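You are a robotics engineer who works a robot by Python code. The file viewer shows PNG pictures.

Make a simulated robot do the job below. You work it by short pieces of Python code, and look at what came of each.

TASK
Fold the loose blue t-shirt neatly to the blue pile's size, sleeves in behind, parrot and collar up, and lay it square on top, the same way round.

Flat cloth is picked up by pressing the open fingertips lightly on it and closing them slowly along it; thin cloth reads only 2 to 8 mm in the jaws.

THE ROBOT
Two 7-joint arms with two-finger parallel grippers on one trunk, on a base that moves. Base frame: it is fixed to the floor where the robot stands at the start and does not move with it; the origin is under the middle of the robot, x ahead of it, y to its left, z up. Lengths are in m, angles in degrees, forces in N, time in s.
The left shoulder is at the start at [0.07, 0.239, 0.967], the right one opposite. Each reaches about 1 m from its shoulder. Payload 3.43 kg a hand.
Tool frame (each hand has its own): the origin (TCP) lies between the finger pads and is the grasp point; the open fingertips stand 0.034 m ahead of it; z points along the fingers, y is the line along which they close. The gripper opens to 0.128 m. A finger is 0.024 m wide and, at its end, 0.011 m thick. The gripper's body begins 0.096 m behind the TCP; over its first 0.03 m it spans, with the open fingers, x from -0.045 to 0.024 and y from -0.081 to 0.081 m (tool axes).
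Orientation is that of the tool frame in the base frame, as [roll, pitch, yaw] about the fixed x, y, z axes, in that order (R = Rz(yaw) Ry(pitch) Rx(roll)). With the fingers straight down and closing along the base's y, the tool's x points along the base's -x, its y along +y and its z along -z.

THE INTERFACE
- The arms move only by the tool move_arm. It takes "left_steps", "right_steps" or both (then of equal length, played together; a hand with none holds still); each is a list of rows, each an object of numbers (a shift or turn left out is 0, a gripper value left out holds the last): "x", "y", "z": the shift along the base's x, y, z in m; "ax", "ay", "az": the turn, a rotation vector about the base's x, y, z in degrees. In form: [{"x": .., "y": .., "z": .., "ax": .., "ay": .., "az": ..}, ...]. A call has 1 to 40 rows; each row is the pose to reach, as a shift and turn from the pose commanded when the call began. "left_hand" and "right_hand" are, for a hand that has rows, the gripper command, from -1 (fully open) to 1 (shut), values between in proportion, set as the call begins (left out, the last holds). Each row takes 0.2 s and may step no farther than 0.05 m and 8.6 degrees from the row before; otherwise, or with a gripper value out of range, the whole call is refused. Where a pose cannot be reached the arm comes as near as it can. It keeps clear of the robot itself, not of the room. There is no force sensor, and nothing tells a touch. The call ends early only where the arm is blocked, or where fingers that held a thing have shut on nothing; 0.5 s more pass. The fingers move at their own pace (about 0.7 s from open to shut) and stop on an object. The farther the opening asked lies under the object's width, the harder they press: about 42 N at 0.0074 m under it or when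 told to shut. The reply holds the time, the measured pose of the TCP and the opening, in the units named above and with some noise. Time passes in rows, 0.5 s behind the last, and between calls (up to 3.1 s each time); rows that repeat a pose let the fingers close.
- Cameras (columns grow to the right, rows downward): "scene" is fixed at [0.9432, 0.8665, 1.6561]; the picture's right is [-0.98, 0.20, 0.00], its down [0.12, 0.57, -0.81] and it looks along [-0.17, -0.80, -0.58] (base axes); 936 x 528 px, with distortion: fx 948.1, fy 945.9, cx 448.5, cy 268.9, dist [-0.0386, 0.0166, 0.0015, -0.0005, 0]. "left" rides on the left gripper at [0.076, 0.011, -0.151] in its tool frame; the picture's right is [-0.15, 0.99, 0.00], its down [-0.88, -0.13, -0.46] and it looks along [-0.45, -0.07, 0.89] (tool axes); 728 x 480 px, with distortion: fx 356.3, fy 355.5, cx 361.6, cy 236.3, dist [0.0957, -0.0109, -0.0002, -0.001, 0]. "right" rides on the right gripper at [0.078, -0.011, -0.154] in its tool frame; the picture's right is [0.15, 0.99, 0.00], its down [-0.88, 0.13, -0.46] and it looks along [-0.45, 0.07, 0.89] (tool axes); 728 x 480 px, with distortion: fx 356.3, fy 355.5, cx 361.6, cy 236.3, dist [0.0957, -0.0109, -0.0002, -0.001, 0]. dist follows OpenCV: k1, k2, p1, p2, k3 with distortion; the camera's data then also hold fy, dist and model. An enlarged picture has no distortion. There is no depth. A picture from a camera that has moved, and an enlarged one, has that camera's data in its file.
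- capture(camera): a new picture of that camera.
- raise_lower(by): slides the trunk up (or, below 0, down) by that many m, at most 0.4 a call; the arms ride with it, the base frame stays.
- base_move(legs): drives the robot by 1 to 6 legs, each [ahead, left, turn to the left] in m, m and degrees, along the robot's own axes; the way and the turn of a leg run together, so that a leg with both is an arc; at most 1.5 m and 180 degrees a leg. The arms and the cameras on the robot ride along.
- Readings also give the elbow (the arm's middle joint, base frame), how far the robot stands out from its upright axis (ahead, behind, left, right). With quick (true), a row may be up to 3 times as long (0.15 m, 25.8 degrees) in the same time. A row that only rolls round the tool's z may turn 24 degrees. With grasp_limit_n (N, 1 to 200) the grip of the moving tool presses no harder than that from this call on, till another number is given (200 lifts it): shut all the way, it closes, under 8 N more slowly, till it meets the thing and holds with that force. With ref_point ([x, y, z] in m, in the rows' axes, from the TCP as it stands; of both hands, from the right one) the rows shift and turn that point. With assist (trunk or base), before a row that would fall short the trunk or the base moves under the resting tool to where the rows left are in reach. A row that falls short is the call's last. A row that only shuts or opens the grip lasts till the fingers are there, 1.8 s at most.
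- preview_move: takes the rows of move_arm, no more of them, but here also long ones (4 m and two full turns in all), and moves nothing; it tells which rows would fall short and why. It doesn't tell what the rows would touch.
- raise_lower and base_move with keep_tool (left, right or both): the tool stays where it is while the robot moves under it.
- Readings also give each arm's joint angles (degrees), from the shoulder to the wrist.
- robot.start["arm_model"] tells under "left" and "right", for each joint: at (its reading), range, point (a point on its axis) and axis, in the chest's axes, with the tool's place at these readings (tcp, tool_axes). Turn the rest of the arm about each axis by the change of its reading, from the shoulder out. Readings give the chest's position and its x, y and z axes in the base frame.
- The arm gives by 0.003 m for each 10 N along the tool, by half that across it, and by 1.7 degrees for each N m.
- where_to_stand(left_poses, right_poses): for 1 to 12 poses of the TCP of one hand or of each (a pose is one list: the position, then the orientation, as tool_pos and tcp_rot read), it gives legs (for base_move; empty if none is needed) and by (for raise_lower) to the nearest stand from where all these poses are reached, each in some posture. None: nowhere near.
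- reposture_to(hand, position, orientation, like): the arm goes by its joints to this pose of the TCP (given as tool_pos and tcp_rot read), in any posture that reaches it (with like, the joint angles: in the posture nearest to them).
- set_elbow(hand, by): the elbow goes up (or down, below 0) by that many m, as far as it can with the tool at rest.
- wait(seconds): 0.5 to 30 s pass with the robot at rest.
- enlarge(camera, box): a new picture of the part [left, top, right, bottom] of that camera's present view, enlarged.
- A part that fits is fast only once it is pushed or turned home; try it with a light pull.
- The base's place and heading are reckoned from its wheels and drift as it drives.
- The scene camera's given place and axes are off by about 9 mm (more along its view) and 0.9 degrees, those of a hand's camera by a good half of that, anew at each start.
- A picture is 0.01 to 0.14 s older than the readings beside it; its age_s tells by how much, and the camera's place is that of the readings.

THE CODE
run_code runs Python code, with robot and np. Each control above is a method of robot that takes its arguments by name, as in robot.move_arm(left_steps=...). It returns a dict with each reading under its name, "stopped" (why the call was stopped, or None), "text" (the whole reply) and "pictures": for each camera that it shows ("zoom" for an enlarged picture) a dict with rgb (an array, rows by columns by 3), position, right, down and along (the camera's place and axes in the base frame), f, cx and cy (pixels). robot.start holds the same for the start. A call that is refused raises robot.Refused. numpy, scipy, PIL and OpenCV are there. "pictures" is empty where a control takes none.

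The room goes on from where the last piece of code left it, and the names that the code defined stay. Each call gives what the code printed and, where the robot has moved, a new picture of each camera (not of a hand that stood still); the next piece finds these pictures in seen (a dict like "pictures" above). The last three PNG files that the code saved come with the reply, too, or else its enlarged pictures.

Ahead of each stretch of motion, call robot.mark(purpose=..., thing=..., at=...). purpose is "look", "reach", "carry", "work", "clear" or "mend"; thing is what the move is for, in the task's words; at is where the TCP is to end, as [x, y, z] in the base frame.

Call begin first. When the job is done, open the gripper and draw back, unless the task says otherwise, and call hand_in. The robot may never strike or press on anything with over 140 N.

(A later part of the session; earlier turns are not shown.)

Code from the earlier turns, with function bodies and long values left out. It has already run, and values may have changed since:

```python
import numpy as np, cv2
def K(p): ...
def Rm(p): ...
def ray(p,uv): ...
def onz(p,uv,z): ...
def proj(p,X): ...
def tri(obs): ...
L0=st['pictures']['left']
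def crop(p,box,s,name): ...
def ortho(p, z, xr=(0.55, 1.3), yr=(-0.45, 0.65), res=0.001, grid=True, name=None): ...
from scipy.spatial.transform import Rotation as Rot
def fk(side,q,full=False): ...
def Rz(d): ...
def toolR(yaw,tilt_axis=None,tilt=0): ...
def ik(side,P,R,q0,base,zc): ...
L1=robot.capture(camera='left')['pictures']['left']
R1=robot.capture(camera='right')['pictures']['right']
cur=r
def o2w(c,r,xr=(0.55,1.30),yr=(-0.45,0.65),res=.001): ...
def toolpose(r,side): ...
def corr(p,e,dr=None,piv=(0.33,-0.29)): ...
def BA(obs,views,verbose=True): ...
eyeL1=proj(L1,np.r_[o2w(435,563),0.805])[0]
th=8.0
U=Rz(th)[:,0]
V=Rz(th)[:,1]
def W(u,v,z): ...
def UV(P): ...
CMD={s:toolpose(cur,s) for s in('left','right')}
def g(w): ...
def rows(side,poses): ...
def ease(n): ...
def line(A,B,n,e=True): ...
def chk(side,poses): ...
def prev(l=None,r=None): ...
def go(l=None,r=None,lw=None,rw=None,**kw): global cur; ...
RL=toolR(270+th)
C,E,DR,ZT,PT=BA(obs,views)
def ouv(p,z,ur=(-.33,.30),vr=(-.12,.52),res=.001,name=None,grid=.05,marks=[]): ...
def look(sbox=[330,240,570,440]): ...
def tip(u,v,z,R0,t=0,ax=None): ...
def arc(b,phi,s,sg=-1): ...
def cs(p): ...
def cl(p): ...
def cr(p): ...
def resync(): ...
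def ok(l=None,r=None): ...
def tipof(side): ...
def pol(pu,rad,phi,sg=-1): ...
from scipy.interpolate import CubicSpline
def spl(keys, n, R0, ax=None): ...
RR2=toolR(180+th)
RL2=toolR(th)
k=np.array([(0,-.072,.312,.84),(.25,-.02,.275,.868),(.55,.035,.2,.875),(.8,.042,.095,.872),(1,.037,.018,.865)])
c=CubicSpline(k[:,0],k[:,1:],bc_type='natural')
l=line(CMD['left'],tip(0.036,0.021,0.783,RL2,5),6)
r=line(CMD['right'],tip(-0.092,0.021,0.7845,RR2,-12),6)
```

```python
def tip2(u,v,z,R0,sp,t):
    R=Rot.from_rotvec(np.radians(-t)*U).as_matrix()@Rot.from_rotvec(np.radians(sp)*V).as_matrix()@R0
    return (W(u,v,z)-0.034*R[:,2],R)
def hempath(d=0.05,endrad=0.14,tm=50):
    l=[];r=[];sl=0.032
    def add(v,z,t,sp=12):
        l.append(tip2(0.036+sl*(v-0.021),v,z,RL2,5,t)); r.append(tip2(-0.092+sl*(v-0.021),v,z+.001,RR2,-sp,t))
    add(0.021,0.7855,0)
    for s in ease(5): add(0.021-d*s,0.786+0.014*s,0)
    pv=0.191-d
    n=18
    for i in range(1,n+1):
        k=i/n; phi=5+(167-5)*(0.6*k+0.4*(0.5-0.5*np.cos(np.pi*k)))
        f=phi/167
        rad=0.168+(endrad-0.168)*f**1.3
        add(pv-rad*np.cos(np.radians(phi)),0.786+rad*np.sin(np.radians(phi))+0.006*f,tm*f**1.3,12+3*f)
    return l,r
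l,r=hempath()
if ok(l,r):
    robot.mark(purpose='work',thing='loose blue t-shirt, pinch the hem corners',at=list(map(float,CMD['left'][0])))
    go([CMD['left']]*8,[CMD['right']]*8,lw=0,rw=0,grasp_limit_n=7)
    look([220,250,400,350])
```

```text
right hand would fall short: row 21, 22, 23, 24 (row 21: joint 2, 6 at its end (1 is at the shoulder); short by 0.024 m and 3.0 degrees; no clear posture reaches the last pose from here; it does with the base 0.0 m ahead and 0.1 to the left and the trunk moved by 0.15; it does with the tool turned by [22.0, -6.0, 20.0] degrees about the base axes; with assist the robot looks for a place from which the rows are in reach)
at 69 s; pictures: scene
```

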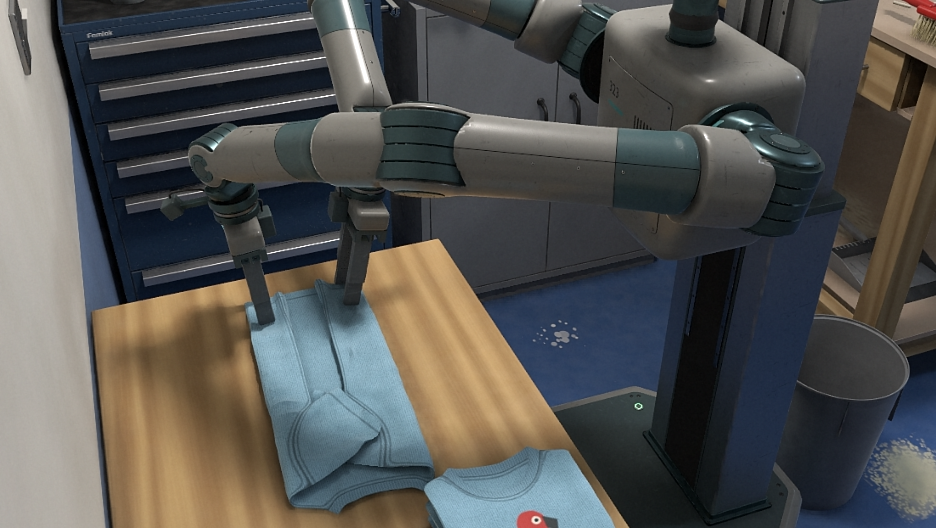

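```python
for d,tm in [(0.05,35),(0.08,40),(0.08,48),(0.10,50),(0.11,45)]:
    l,r=hempath(d,0.14,tm); print(d,tm,ok(l,r))
```

```text
right hand would fall short: row 24 (row 24: joint 2, 6 at its end (1 is at the shoulder); short by 0.014 m and 2.0 degrees; no clear posture reaches the last pose from here; it does with the base 0.071 m ahead and 0.071 to the left and the trunk moved by 0.15; it does with the tool turned by [22.0, -11.0, 17.0] degrees about the base axes; with assist the robot looks for a place from which the rows are in reach)
0.05 35 False
right hand would fall short: row 24 (row 24: joint 2, 6 at its end (1 is at the shoulder); short by 0.004 m and 1.0 degrees; no clear posture reaches the last pose from here; it does with the base 0.071 m ahead and 0.071 to the left; it does with the tool turned by [22.0, -10.0, 18.0] degrees about the base axes; with assist the robot looks for a place from which the rows are in reach)
0.08 40 False
right hand would fall short: row 22, 23, 24 (row 22: joint 2, 6 at its end (1 is at the shoulder); short by 0.011 m and 2.0 degrees; no clear posture reaches the last pose from here; it does with the base 0.071 m ahead and 0.071 to the left; it does with the tool turned by [22.0, -7.0, 19.0] degrees about the base axes; with assist the robot looks for a place from which the rows are in reach)
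0.08 48 False
right hand would fall short: row 23, 24 (row 23: joint 2, 6 at its end (1 is at the shoulder); short by 0.018 m and 3.0 degrees; no clear posture reaches the last pose from here; it does with the base 0.071 m ahead and 0.071 to the left; it does with the tool turned by [22.0, -6.0, 20.0] degrees about the base axes; with assist the robot looks for a place from which the rows are in reach)
0.1 50 False
left hand would fall short: row 6 (row 6: joint 2 at its end (1 is at the shoulder); short by 0.006 m and 0.0 degrees; another posture of the arm reaches the last pose; with assist the robot looks for a place from which the rows are in reach)
0.11 45 False
at 69 s; pictures: scene
```

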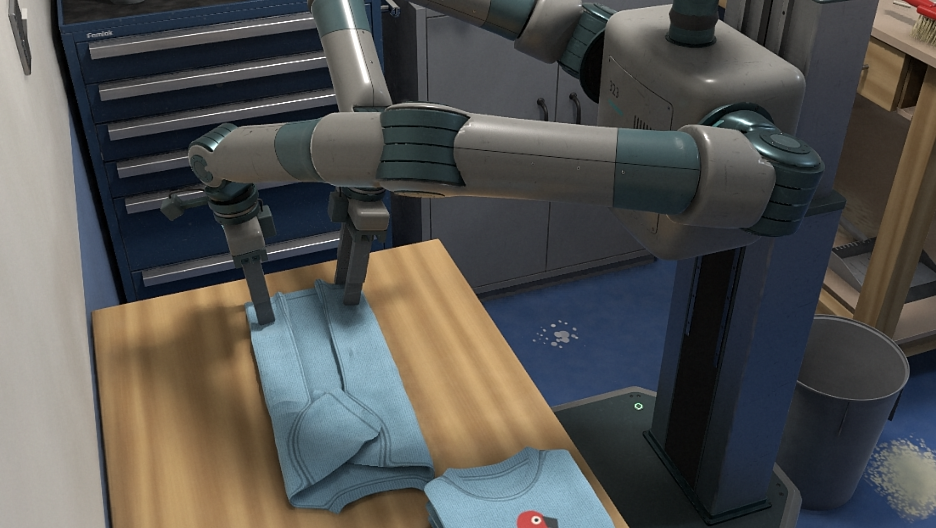

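```python
best=None
for d,tm in [(0.095,44),(0.095,41),(0.09,39)]:
    l,r=hempath(d,0.145,tm)
    if ok(l,r): best=(d,tm);break
print(best)
if best:
    robot.mark(purpose='work',thing='loose blue t-shirt, pinch the hem corners',at=list(map(float,CMD['left'][0])))
    go([CMD['left']]*8,[CMD['right']]*8,lw=0,rw=0,grasp_limit_n=7)
    look([220,250,400,350])
```

```text
right hand would fall short: row 24 (row 24: joint 2, 6 at its end (1 is at the shoulder); short by 0.014 m and 2.0 degrees; no clear posture reaches the last pose from here; it does with the base 0.071 m ahead and 0.071 to the left; it does with the tool turned by [22.0, -8.0, 19.0] degrees about the base axes; with assist the robot looks for a place from which the rows are in reach)
(0.095, 41)
left uvz [0.0389 0.0213 0.8192] err mm [-0.   0.3  2.3] deg [ 0.1  0.1 -0. ] w 0.0085 q [102.8, -7.9, -121.8, 56.7, -55.2, 73.4, 54.6]
right uvz [-0.0998  0.0207  0.8196] err mm [-0.7 -0.3  1.8] deg [ 0.2 -0.2 -0.2] w 0.0081 q [115.5, 23.1, -126.3, 122.3, -96.4, 57.3, -82.9]
t 73.4 chest z 1.0765
at 73 s; pictures: scene, right, left, 114_zoom.png, 115_zoom.png, 116_zoom.png
```

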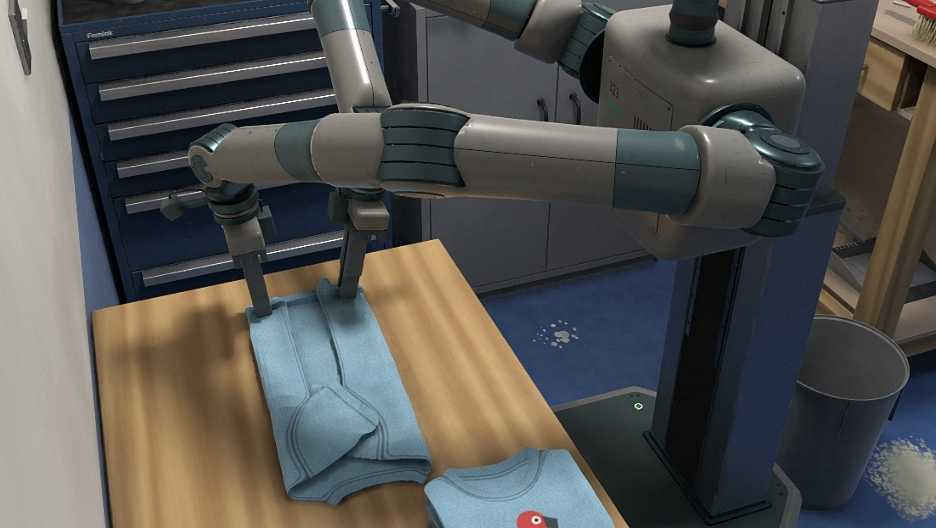

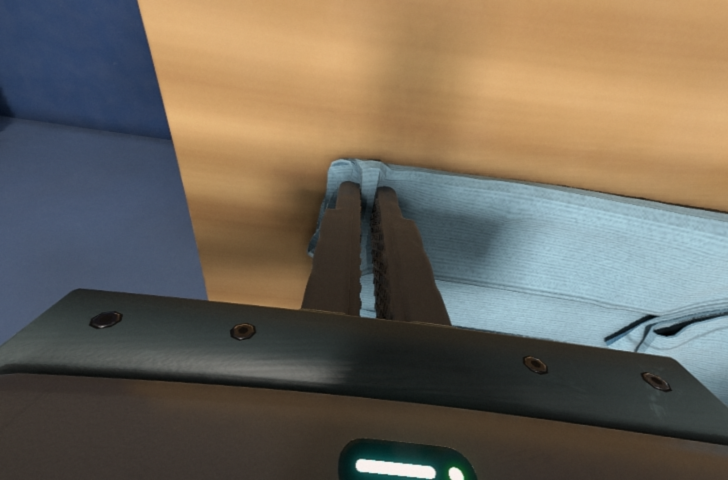

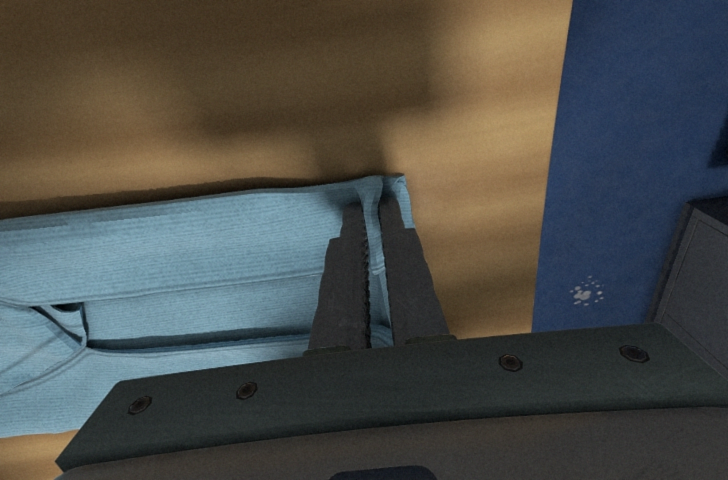

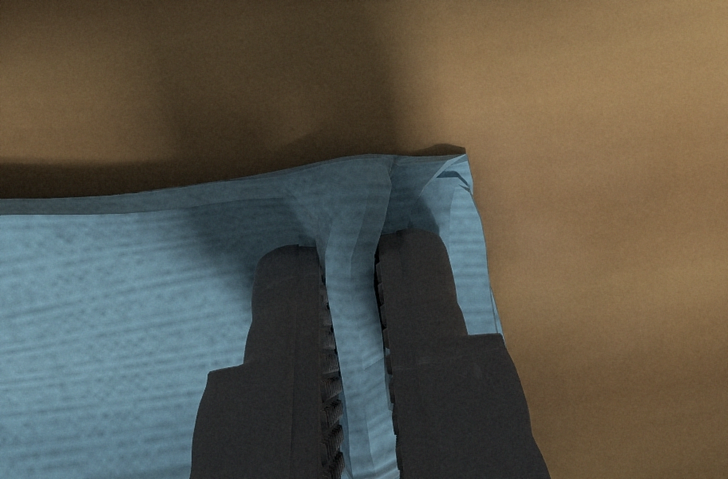

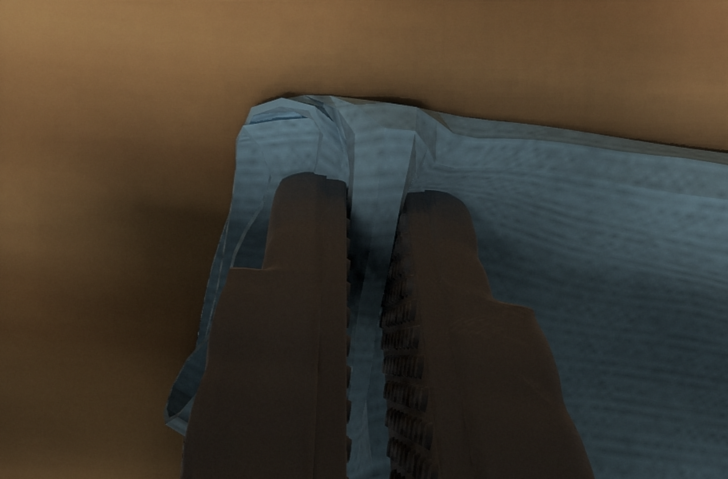

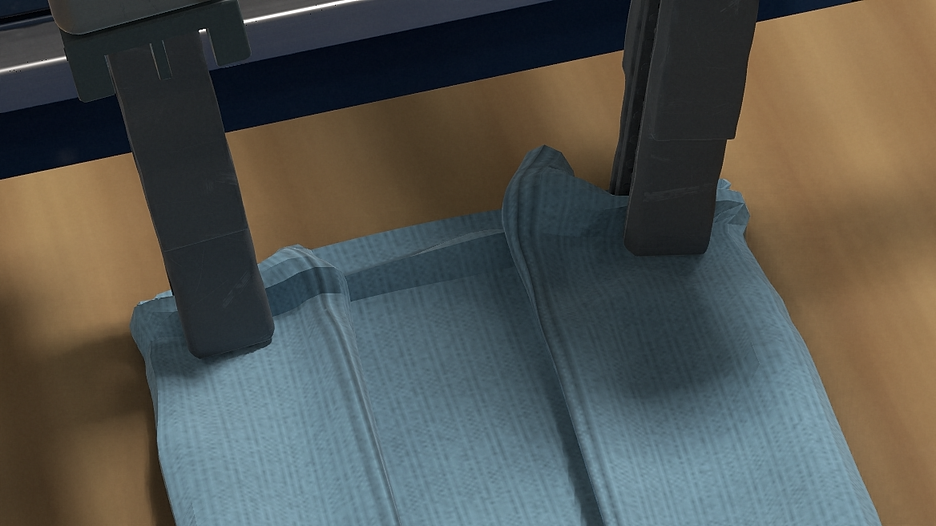

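```python
l,r=hempath(0.095,0.145,41)
if ok(l,r):
    robot.mark(purpose='work',thing='loose blue t-shirt, fold the hem up to the collar',at=list(map(float,l[-1][0])))
    go(l,r,lw=0,rw=0,grasp_limit_n=25)
    print(tipof('left'),tipof('right'))
    ouv(cs(robot.capture(camera='scene')['pictures']['scene']),0.785,name='a.png')
    ouv(cl(robot.capture(camera='left')['pictures']['left']),0.795,name='b.png')
    ouv(cr(robot.capture(camera='right')['pictures']['right']),0.795,name='c.png')
```

```text
left uvz [0.0458 0.2597 0.8501] err mm [-0.1  0.2 -0.1] deg [ 0.1  0.1 -0. ] w 0.0052 q [92.2, 39.2, -101.0, 80.7, -48.2, 61.2, 26.2]
right uvz [-0.0945  0.2595  0.8495] err mm [-0.6  0.6 -0.9] deg [ 0.3 -0.   0.4] w 0.0048 q [96.0, -23.1, -105.8, 71.4, -94.5, 114.8, -95.3]
t 80.4 chest z 1.0765
[0.0429 0.2373 0.8246] [-0.0851  0.2373  0.8256]
at 80 s; pictures: scene, right, left, a.png, b.png, c.png
```

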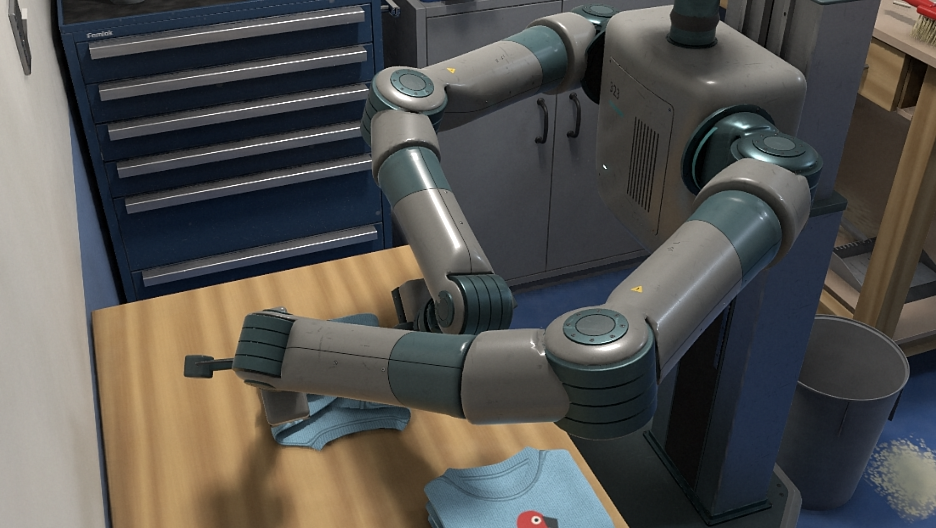

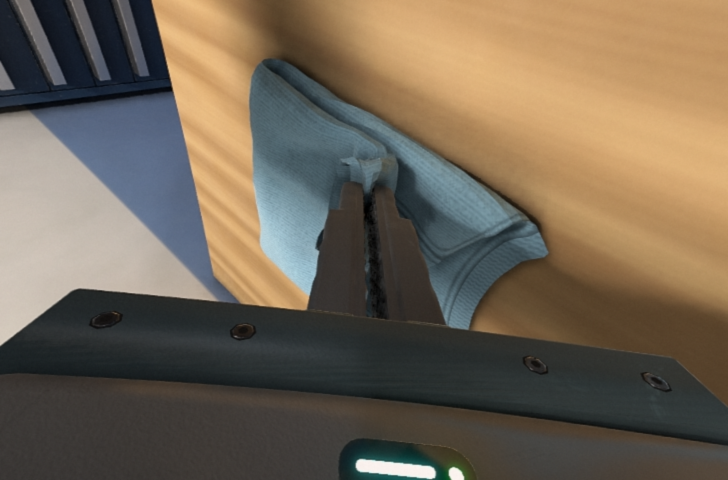

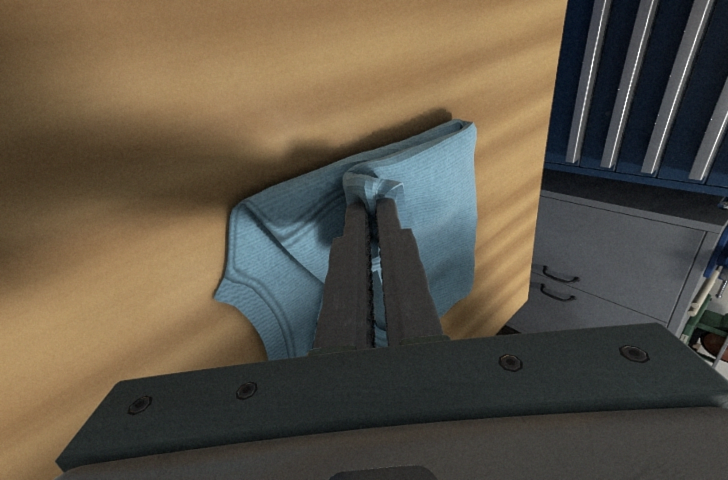

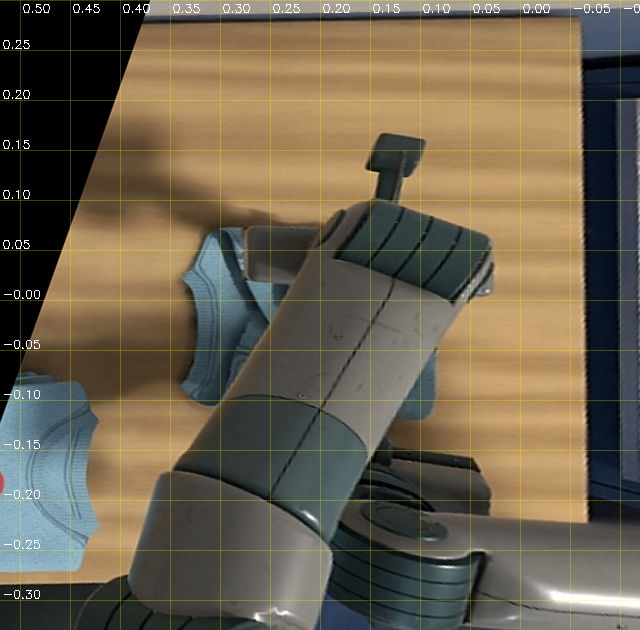

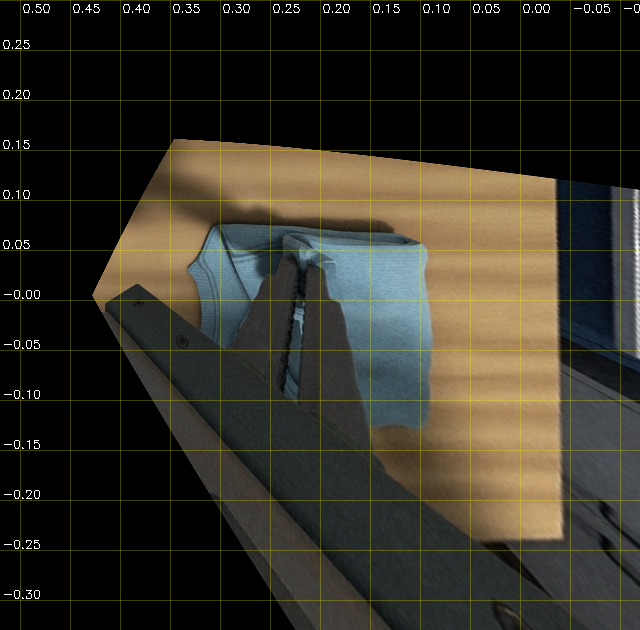

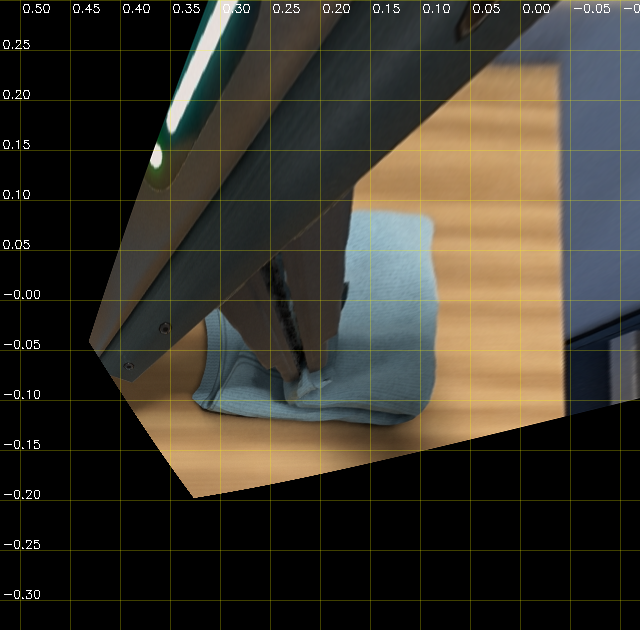

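```python
La=robot.capture(camera='left')['pictures']['left'];Ra=robot.capture(camera='right')['pictures']['right'];Sa=robot.capture(camera='scene')['pictures']['scene']
for z in (0.782,0.795,0.805,0.81):
    print(z,'L fold far',UV(onz(cl(La),(473,123),z)),'L mid',UV(onz(cl(La),(478,215),z)),'L near',UV(onz(cl(La),(473,288),z)),'| R near',UV(onz(cr(Ra),(254,72),z)),'R mid',UV(onz(cr(Ra),(252,150),z)),'R far',UV(onz(cr(Ra),(261,243),z)),'| S',UV(onz(cs(Sa),(372,314),z)))
print('tips',UV(onz(cl(La),(213,297),0.783)),UV(onz(cr(Ra),(549,256),0.783)),UV(onz(cs(Sa),(319,449),0.783)))
robot.enlarge(camera='left',box=[200,100,500,330]);robot.enlarge(camera='right',box=[230,40,570,300])
```

```text
0.782 L fold far [0.0493 0.0785 0.782 ] L mid [-0.0503  0.0655  0.782 ] L near [-0.1469  0.0721  0.782 ] | R near [-0.0982  0.0764  0.782 ] R mid [-0.0242  0.0651  0.782 ] R far [0.0947 0.0704 0.782 ] | S [-0.1158  0.0897  0.782 ]
0.795 L fold far [0.0563 0.0981 0.795 ] L mid [-0.0364  0.086   0.795 ] L near [-0.1262  0.0922  0.795 ] | R near [-0.1061  0.0953  0.795 ] R mid [-0.0375  0.0848  0.795 ] R far [0.0727 0.0898 0.795 ] | S [-0.112  0.106  0.795]
0.805 L fold far [0.0616 0.1131 0.805 ] L mid [-0.0257  0.1017  0.805 ] L near [-0.1102  0.1076  0.805 ] | R near [-0.1122  0.1098  0.805 ] R mid [-0.0478  0.1     0.805 ] R far [0.0557 0.1046 0.805 ] | S [-0.1091  0.1185  0.805 ]
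0.81 L fold far [0.0643 0.1206 0.81  ] L mid [-0.0203  0.1096  0.81  ] L near [-0.1023  0.1153  0.81  ] | R near [-0.1152  0.1171  0.81  ] R mid [-0.0529  0.1076  0.81  ] R far [0.0473 0.112  0.81  ] | S [-0.1076  0.1248  0.81  ]
tips [0.0242 0.3311 0.783 ] [-0.0883  0.3292  0.783 ] [0.0219 0.3352 0.783 ]
at 80 s; pictures: 127_zoom.png, 128_zoom.png
```

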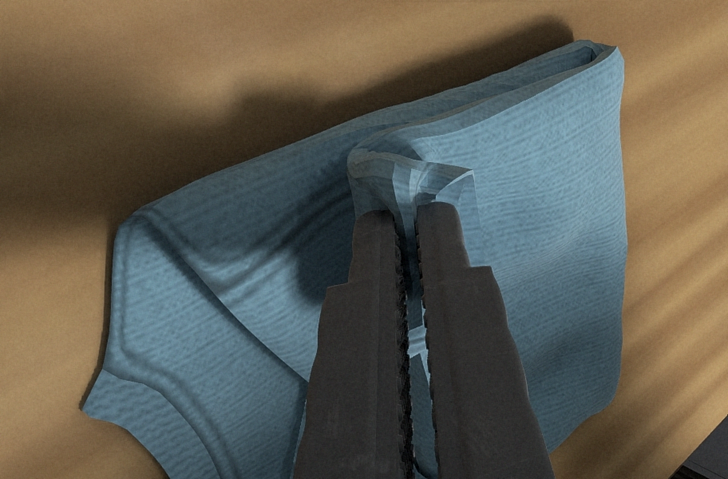

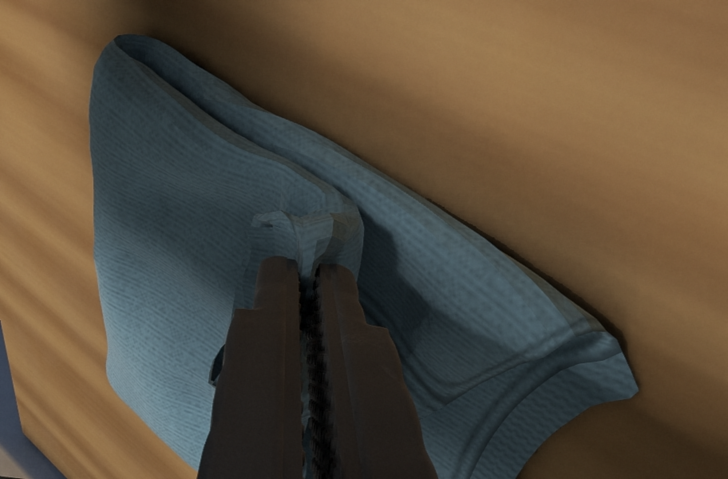

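```python
k=np.array([(0,.2373,.8246,41),(.25,.254,.846,37),(.5,.245,.872,25),(.78,.205,.882,10),(1,.17,.87,0)]);c=CubicSpline(k[:,0],k[:,1:],bc_type='natural')
l=[CMD['left']];r=[CMD['right']]
for s in np.arange(1,11)/10:
    v,z,t=c(s); l.append(tip2(0.0429-.008*s,v,z,RL2,5,t)); r.append(tip2(-0.0851,v,z+.001,RR2,-15+3*s,t))
if ok(l,r):
    robot.mark(purpose='clear',thing='loose blue t-shirt, hem',at=list(map(float,l[-1][0])))
    go(l,r,lw=0.028,rw=0.028)
    ouv(cs(robot.capture(camera='scene')['pictures']['scene']),0.80,name='a.png')
    ouv(cl(robot.capture(camera='left')['pictures']['left']),0.80,name='b.png')
    ouv(cr(robot.capture(camera='right')['pictures']['right']),0.80,name='c.png')
```

```text
left uvz [0.0376 0.1699 0.9037] err mm [-0.2 -0.1 -0.2] deg [0.2 0.1 0.2] w 0.0281 q [110.5, 12.2, -116.3, 75.1, -60.4, 78.6, 54.5]
right uvz [-0.0928  0.1701  0.9039] err mm [-0.7  0.1 -0.4] deg [ 0.1 -0.2 -0.1] w 0.0278 q [103.7, 10.8, -96.3, 107.9, -90.7, 83.7, -83.1]
t 83.4 chest z 1.0772
at 83 s; pictures: scene, right, left, a.png, b.png, c.png
```

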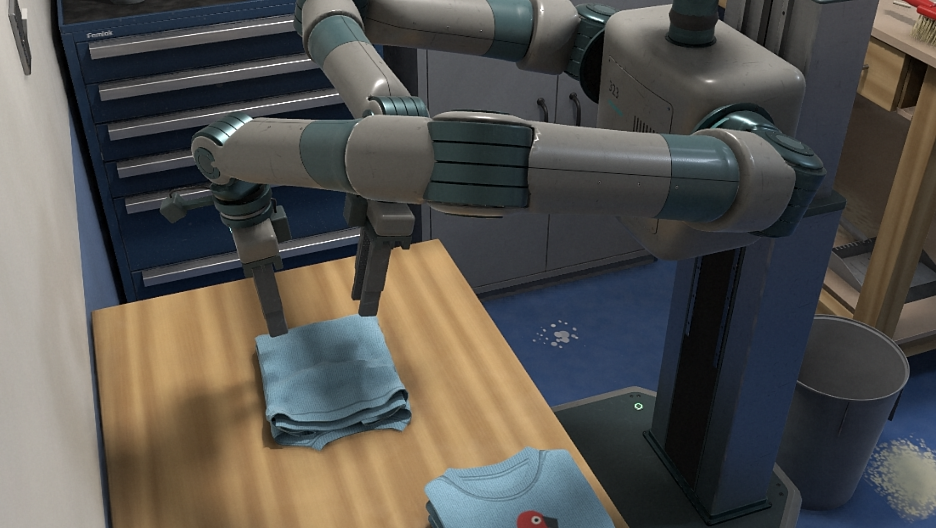

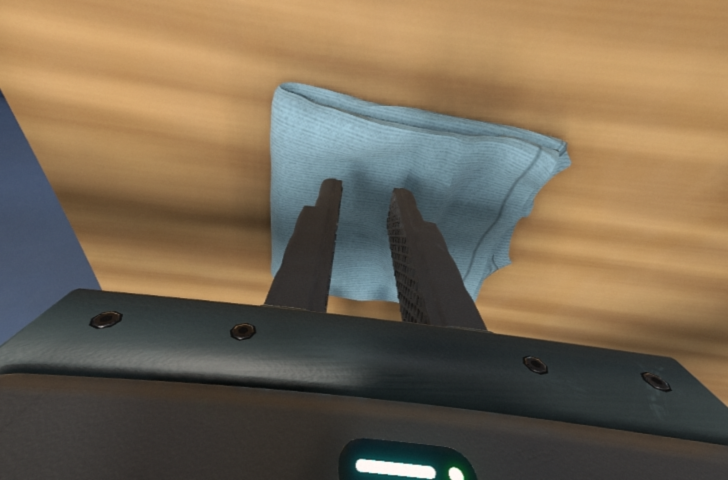

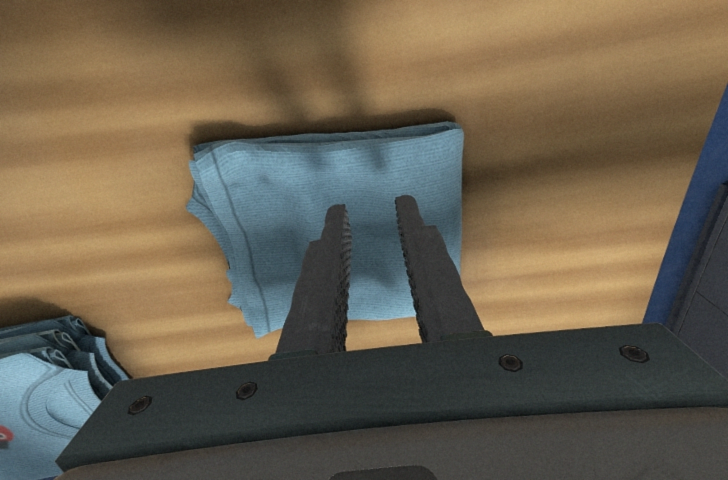

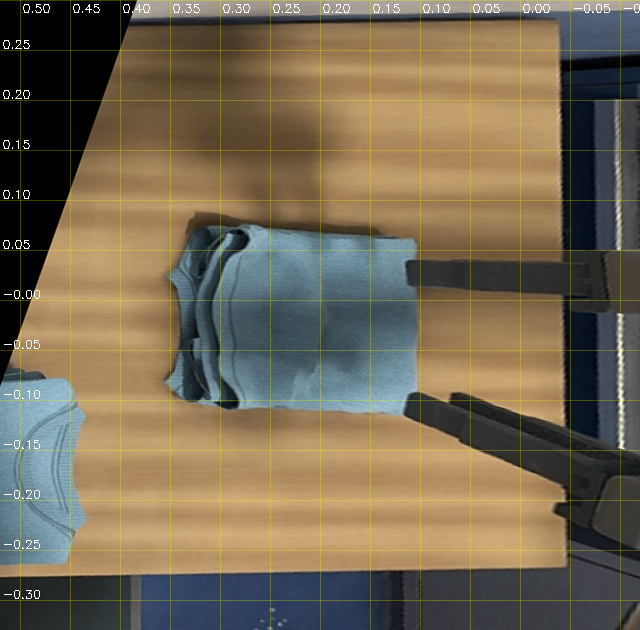

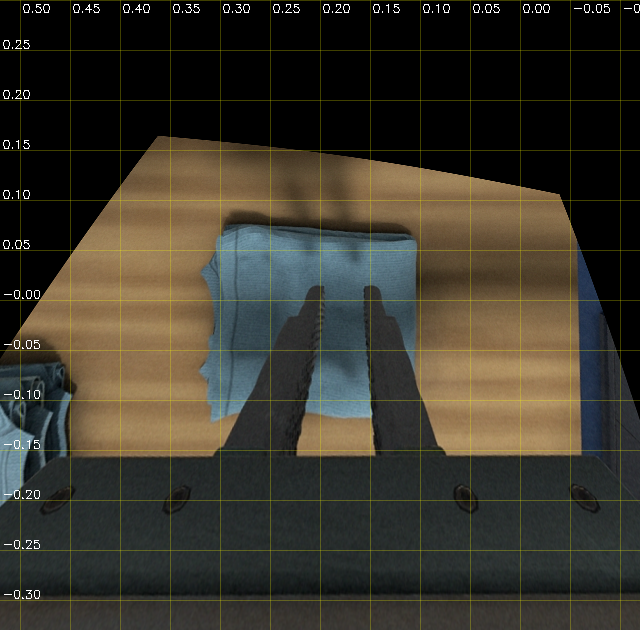

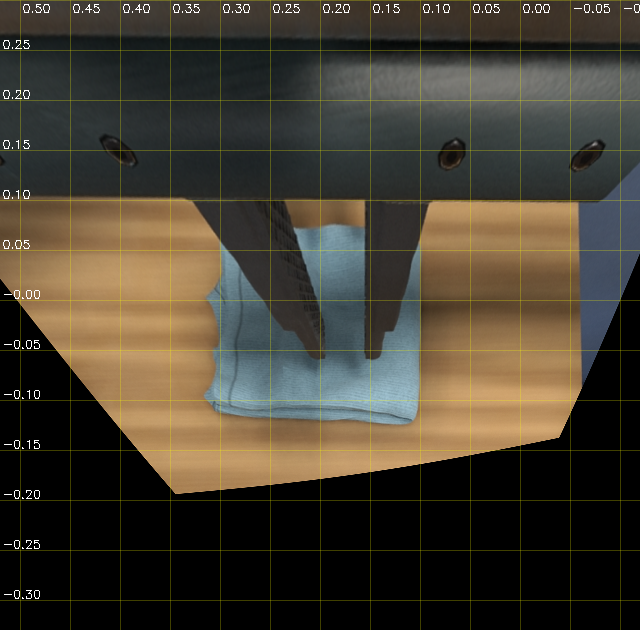

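```python
Lb=robot.capture(camera='left')['pictures']['left'];Rb=robot.capture(camera='right')['pictures']['right'];Sb=robot.capture(camera='scene')['pictures']['scene']
robot.enlarge(camera='scene',box=[230,300,450,460]);robot.enlarge(camera='left',box=[170,100,490,345]);robot.enlarge(camera='right',box=[250,60,590,310])
for n,o in dict(foldfar=[(cl(Lb),(463,129)),(cs(Sb),(256,337))],foldnear=[(cr(Rb),(274,93)),(cs(Sb),(377,317))],hemnear=[(cl(Lb),(257,337)),(cs(Sb),(408,393))]).items():
    X,e=tri(o);print(n,UV(X),e)
```

```text
foldfar [0.0588 0.1032 0.797 ] [0.0005, 0.0005]
foldnear [-0.1156  0.105   0.7899] [0.0043, 0.0043]
hemnear [-0.1076  0.3023  0.8109] [0.0013, 0.0013]
at 83 s; pictures: 138_zoom.png, 139_zoom.png, 140_zoom.png
```

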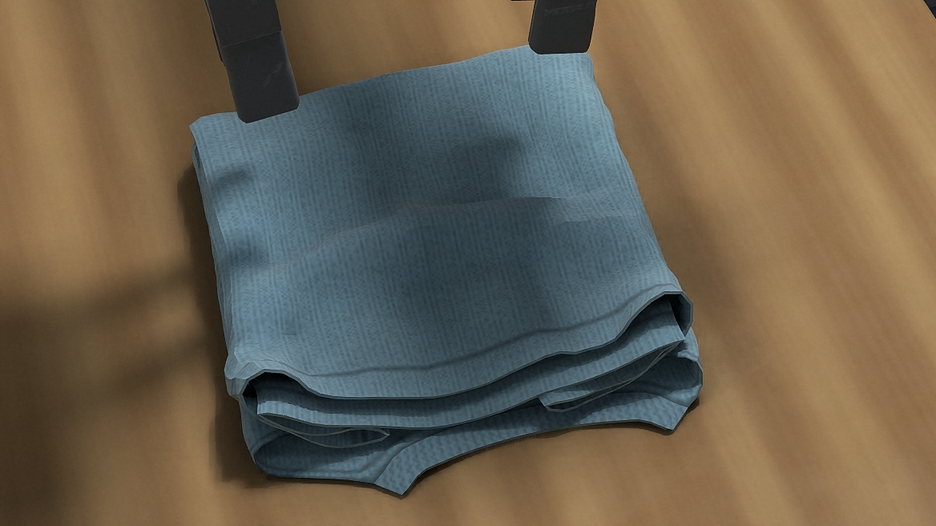

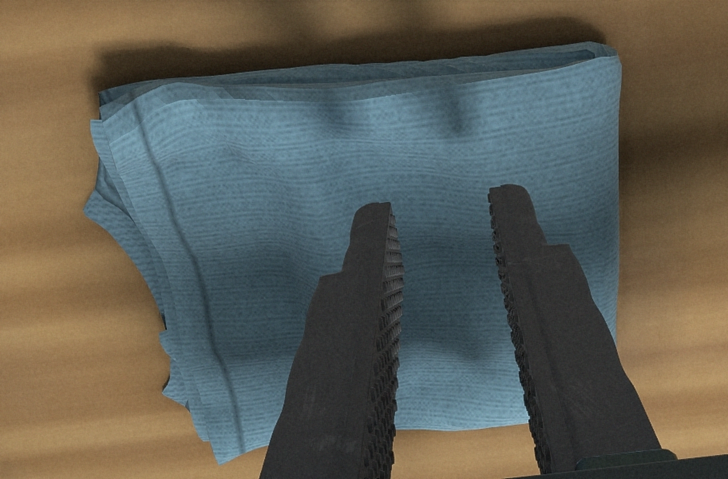

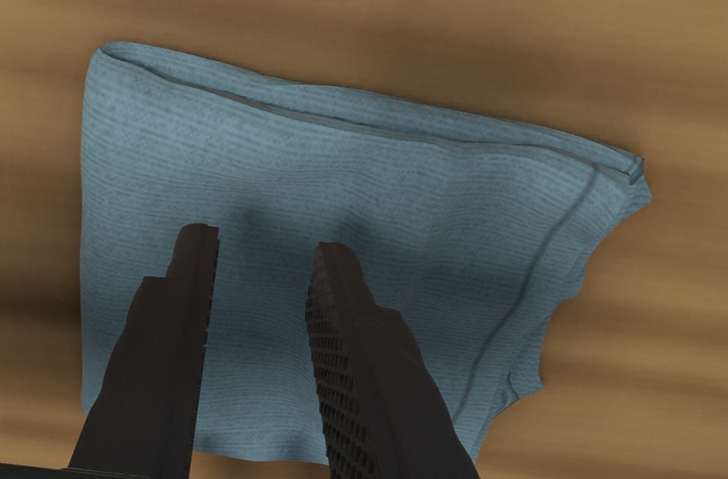

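```python
r=line(CMD['right'],tip2(-0.16,-0.14,0.92,RR2,0,0),11)
k=np.array([(0,.0349,.17,.87,5,0),(.35,.025,.15,.868,4,-2),(.7,-.015,.122,.85,1,-6),(1,-.028,.116,.825,0,-8)]);c=CubicSpline(k[:,0],k[:,1:],bc_type='natural')
l=[tip2(*c(s)[:3],RL2,c(s)[3],c(s)[4]) for s in np.arange(1,12)/11]
def carry(v0=0.116,u0=-0.028,tm=70):
    keys=np.array([(0,u0,v0,.787,-8),(.07,u0,v0+.012,.83,-6),(.16,u0,v0+.055,.895,0),(.26,u0-.005,v0+.115,.96,8),(.36,u0-.035,v0+.185,1.005,14),(.46,-.125,.37,1.016,18),(.55,-.16,.435,1.014,22),(.64,-.166,.495,1.0,28),(.74,-.166,.548,.965,39),(.84,-.166,.588,.922,52),(.93,-.166,.612,.886,64),(1,-.166,.622,.868,tm)])
    c=CubicSpline(keys[:,0],keys[:,1:],bc_type='natural')
    return [tip2(*c(s)[:3],RL2,0,c(s)[3]) for s in np.arange(1,29)/28]
print(ok(l,r))
cc=carry()
print(robot.preview_move(left_steps=rows('left',l+cc),right_steps=rows('right',r+[r[-1]]*len(cc)))['text'])
```

```text
True
every row is in reach
at 83 s; pictures: scene
```

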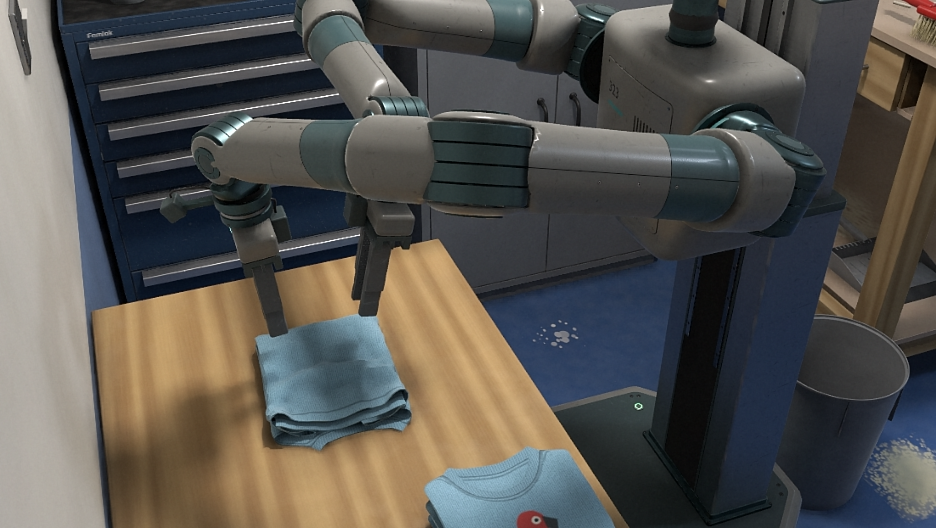

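```python
robot.mark(purpose='reach',thing='folded blue t-shirt, fold edge',at=list(map(float,l[-1][0])))
go(l,r,lw=0.04)
Lc=robot.capture(camera='left')['pictures']['left']
ouv(cl(Lc),0.793,ur=(-.16,.12),vr=(.03,.38),res=.0005,name='b.png')
```

```text
left uvz [-0.0286  0.111   0.8587] err mm [-0.6 -0.3  0. ] deg [-0.   0.3  0.1] w 0.04 q [112.2, 4.5, -120.0, 87.5, -66.7, 72.7, 72.5]
right uvz [-0.1606 -0.1403  0.9535] err mm [-0.6 -0.3 -0.5] deg [ 0.3 -0.4  0.1] w 0.0278 q [108.5, 54.4, -93.0, 125.9, -74.7, 93.2, -108.8]
t 87.0 chest z 1.0762
at 87 s; pictures: scene, right, left, b.png
```

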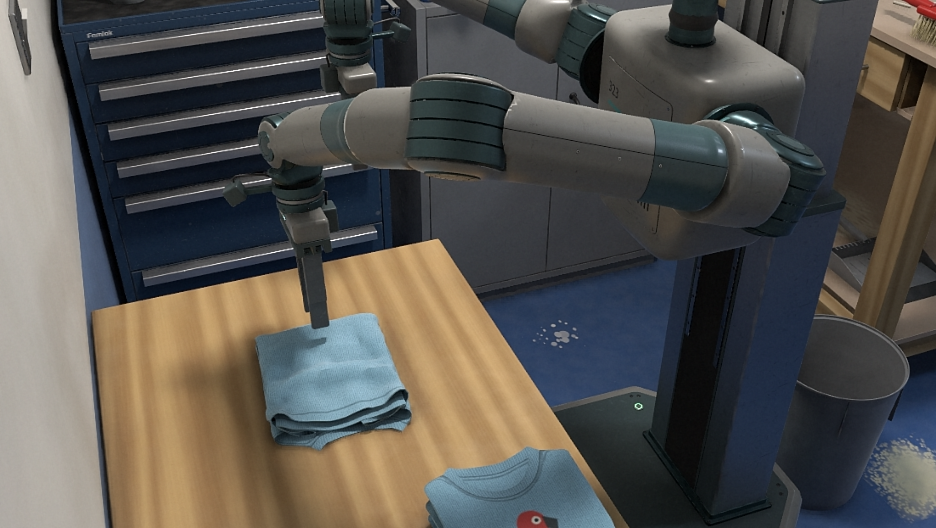

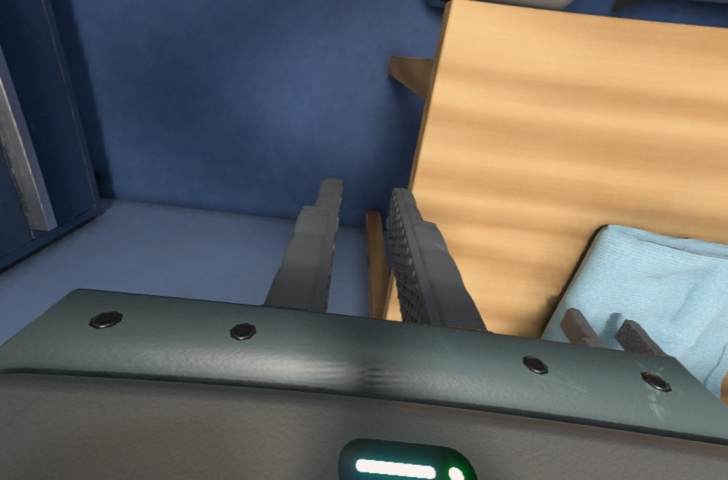

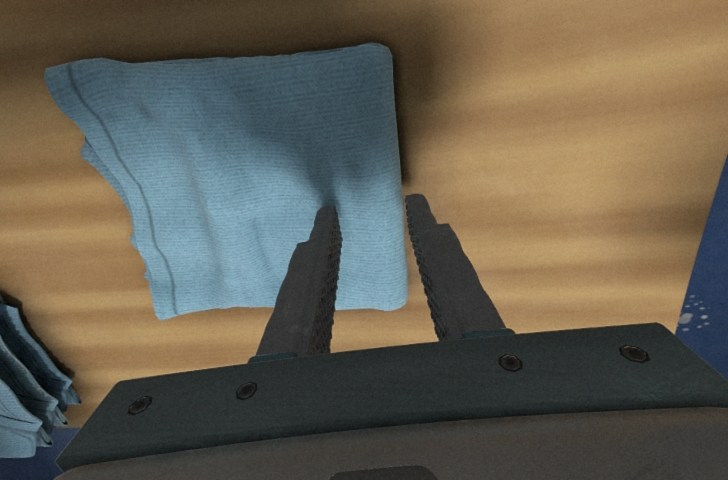

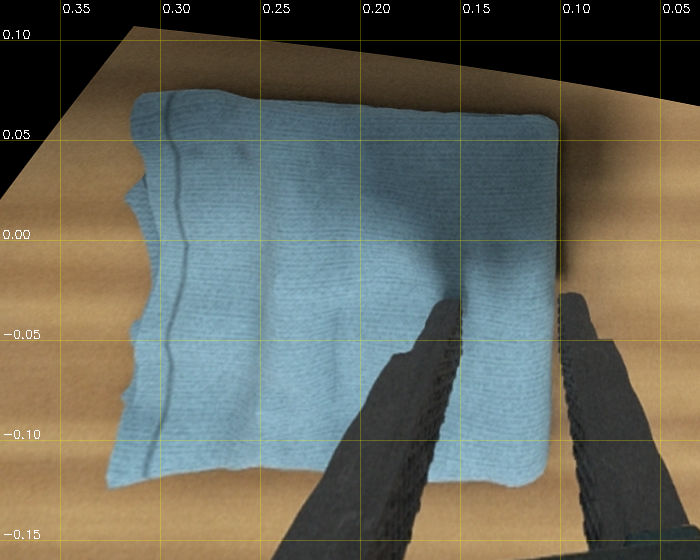

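```python
l=line(CMD['left'],tip2(-0.028,0.1165,0.7812,RL2,0,-8),5)
robot.mark(purpose='reach',thing='folded blue t-shirt, fold edge',at=list(map(float,l[-1][0])))
go(l)
lag=cur['left_tool_pos'][2]-l[-1][0][2]
robot.enlarge(camera='left',box=[250,110,500,300])
if 0.0007<lag<0.004:
    robot.mark(purpose='work',thing='folded blue t-shirt, pinch the fold edge',at=list(map(float,l[-1][0])))
    go(line(l[-1],tip2(-0.028,0.1165,0.7825,RL2,0,-8),8,e=False),lw=0,grasp_limit_n=7.5)
    robot.enlarge(camera='left',box=[250,110,500,300]);robot.enlarge(camera='scene',box=[230,300,450,460])
```

```text
left uvz [-0.0283  0.1117  0.818 ] err mm [-0.3 -0.   3.1] deg [-0.   0.2  0.2] w 0.04 q [109.6, 3.4, -122.9, 87.4, -68.6, 69.0, 73.4]
t 88.4 chest z 1.0761
left uvz [-0.0281  0.112   0.8184] err mm [-0.1  0.2  2.2] deg [0.3 0.2 0.2] w 0.0078 q [109.6, 3.3, -122.9, 87.2, -68.5, 69.3, 73.5]
t 92.7 chest z 1.0758
at 94 s; pictures: scene, left, 148_zoom.png, 150_zoom.png, 151_zoom.png
```

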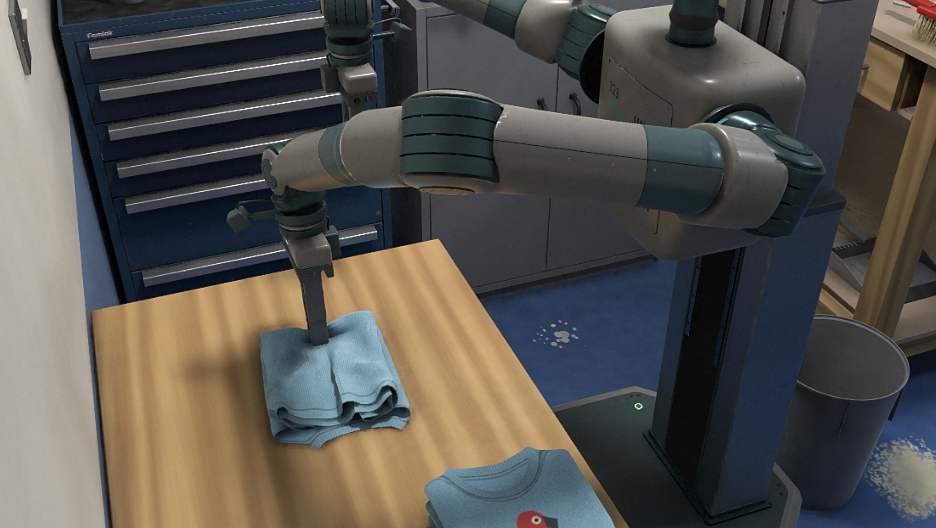

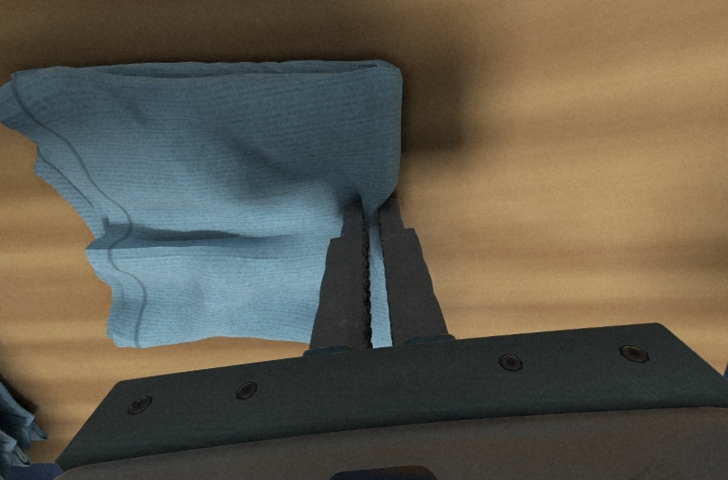

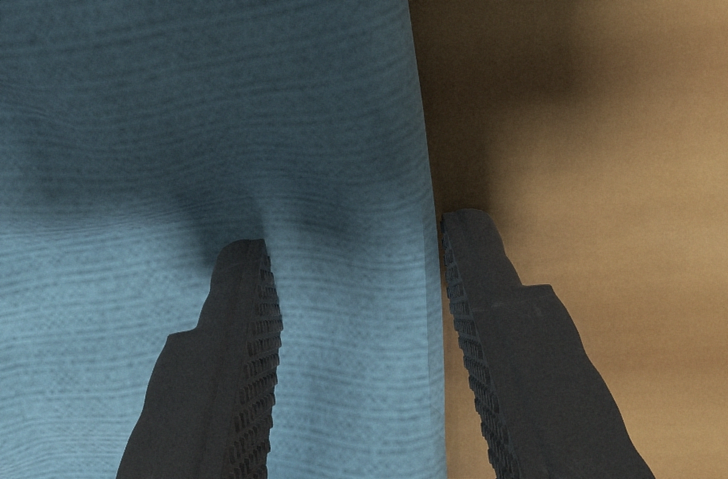

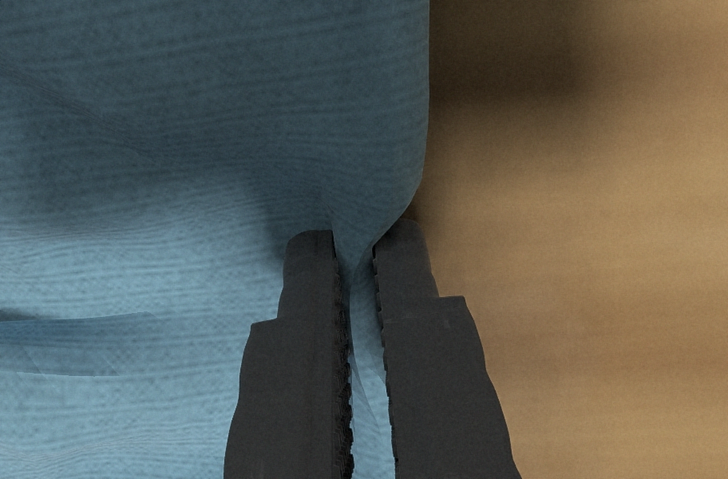

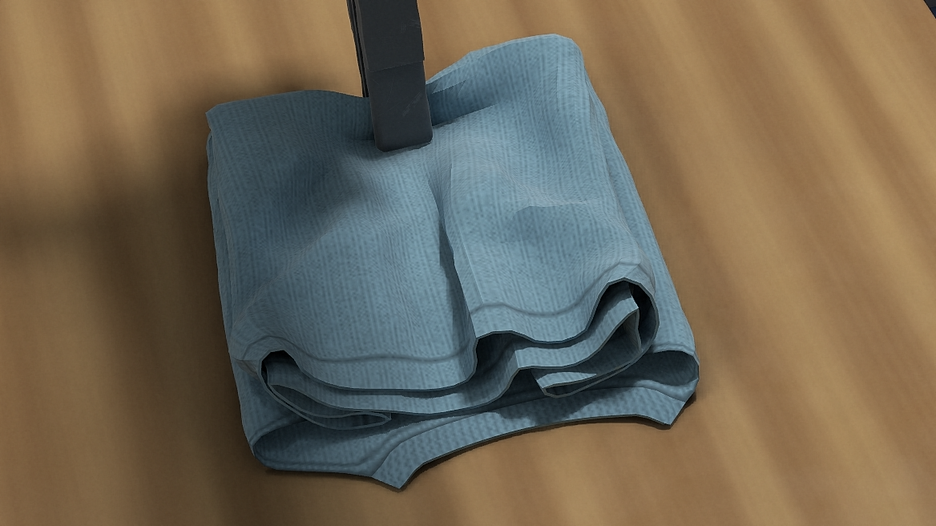

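```python
keys=np.array([(0,-.028,.1165,.785,-8),(.14,-.028,.121,.812,-7),(.36,-.028,.15,.875,-2),(.6,-.030,.205,.95,5),(.82,-.055,.275,1.002,10),(1,-.095,.32,1.02,12)])
c=CubicSpline(keys[:,0],keys[:,1:],bc_type='natural')
l=[tip2(-.028,.1165,.784,RL2,0,-8)]*2+[tip2(*c(s)[:3],RL2,0,c(s)[3]) for s in ease(14)]
if ok(l):
    robot.mark(purpose='carry',thing='folded blue t-shirt',at=list(map(float,l[-1][0])))
    go(l,lw=0,grasp_limit_n=30)
    robot.enlarge(camera='scene',box=[240,220,560,500])
    robot.capture(camera='right')
```

```text
left uvz [-0.0956  0.3282  1.0534] err mm [-0.6  1.1  0.1] deg [0.3 0.2 0.1] w 0.0044 q [129.8, 45.3, -111.9, 107.9, -55.6, 79.7, 56.9]
t 98.4 chest z 1.0763
at 100 s; pictures: scene, left, 155_zoom.png
```

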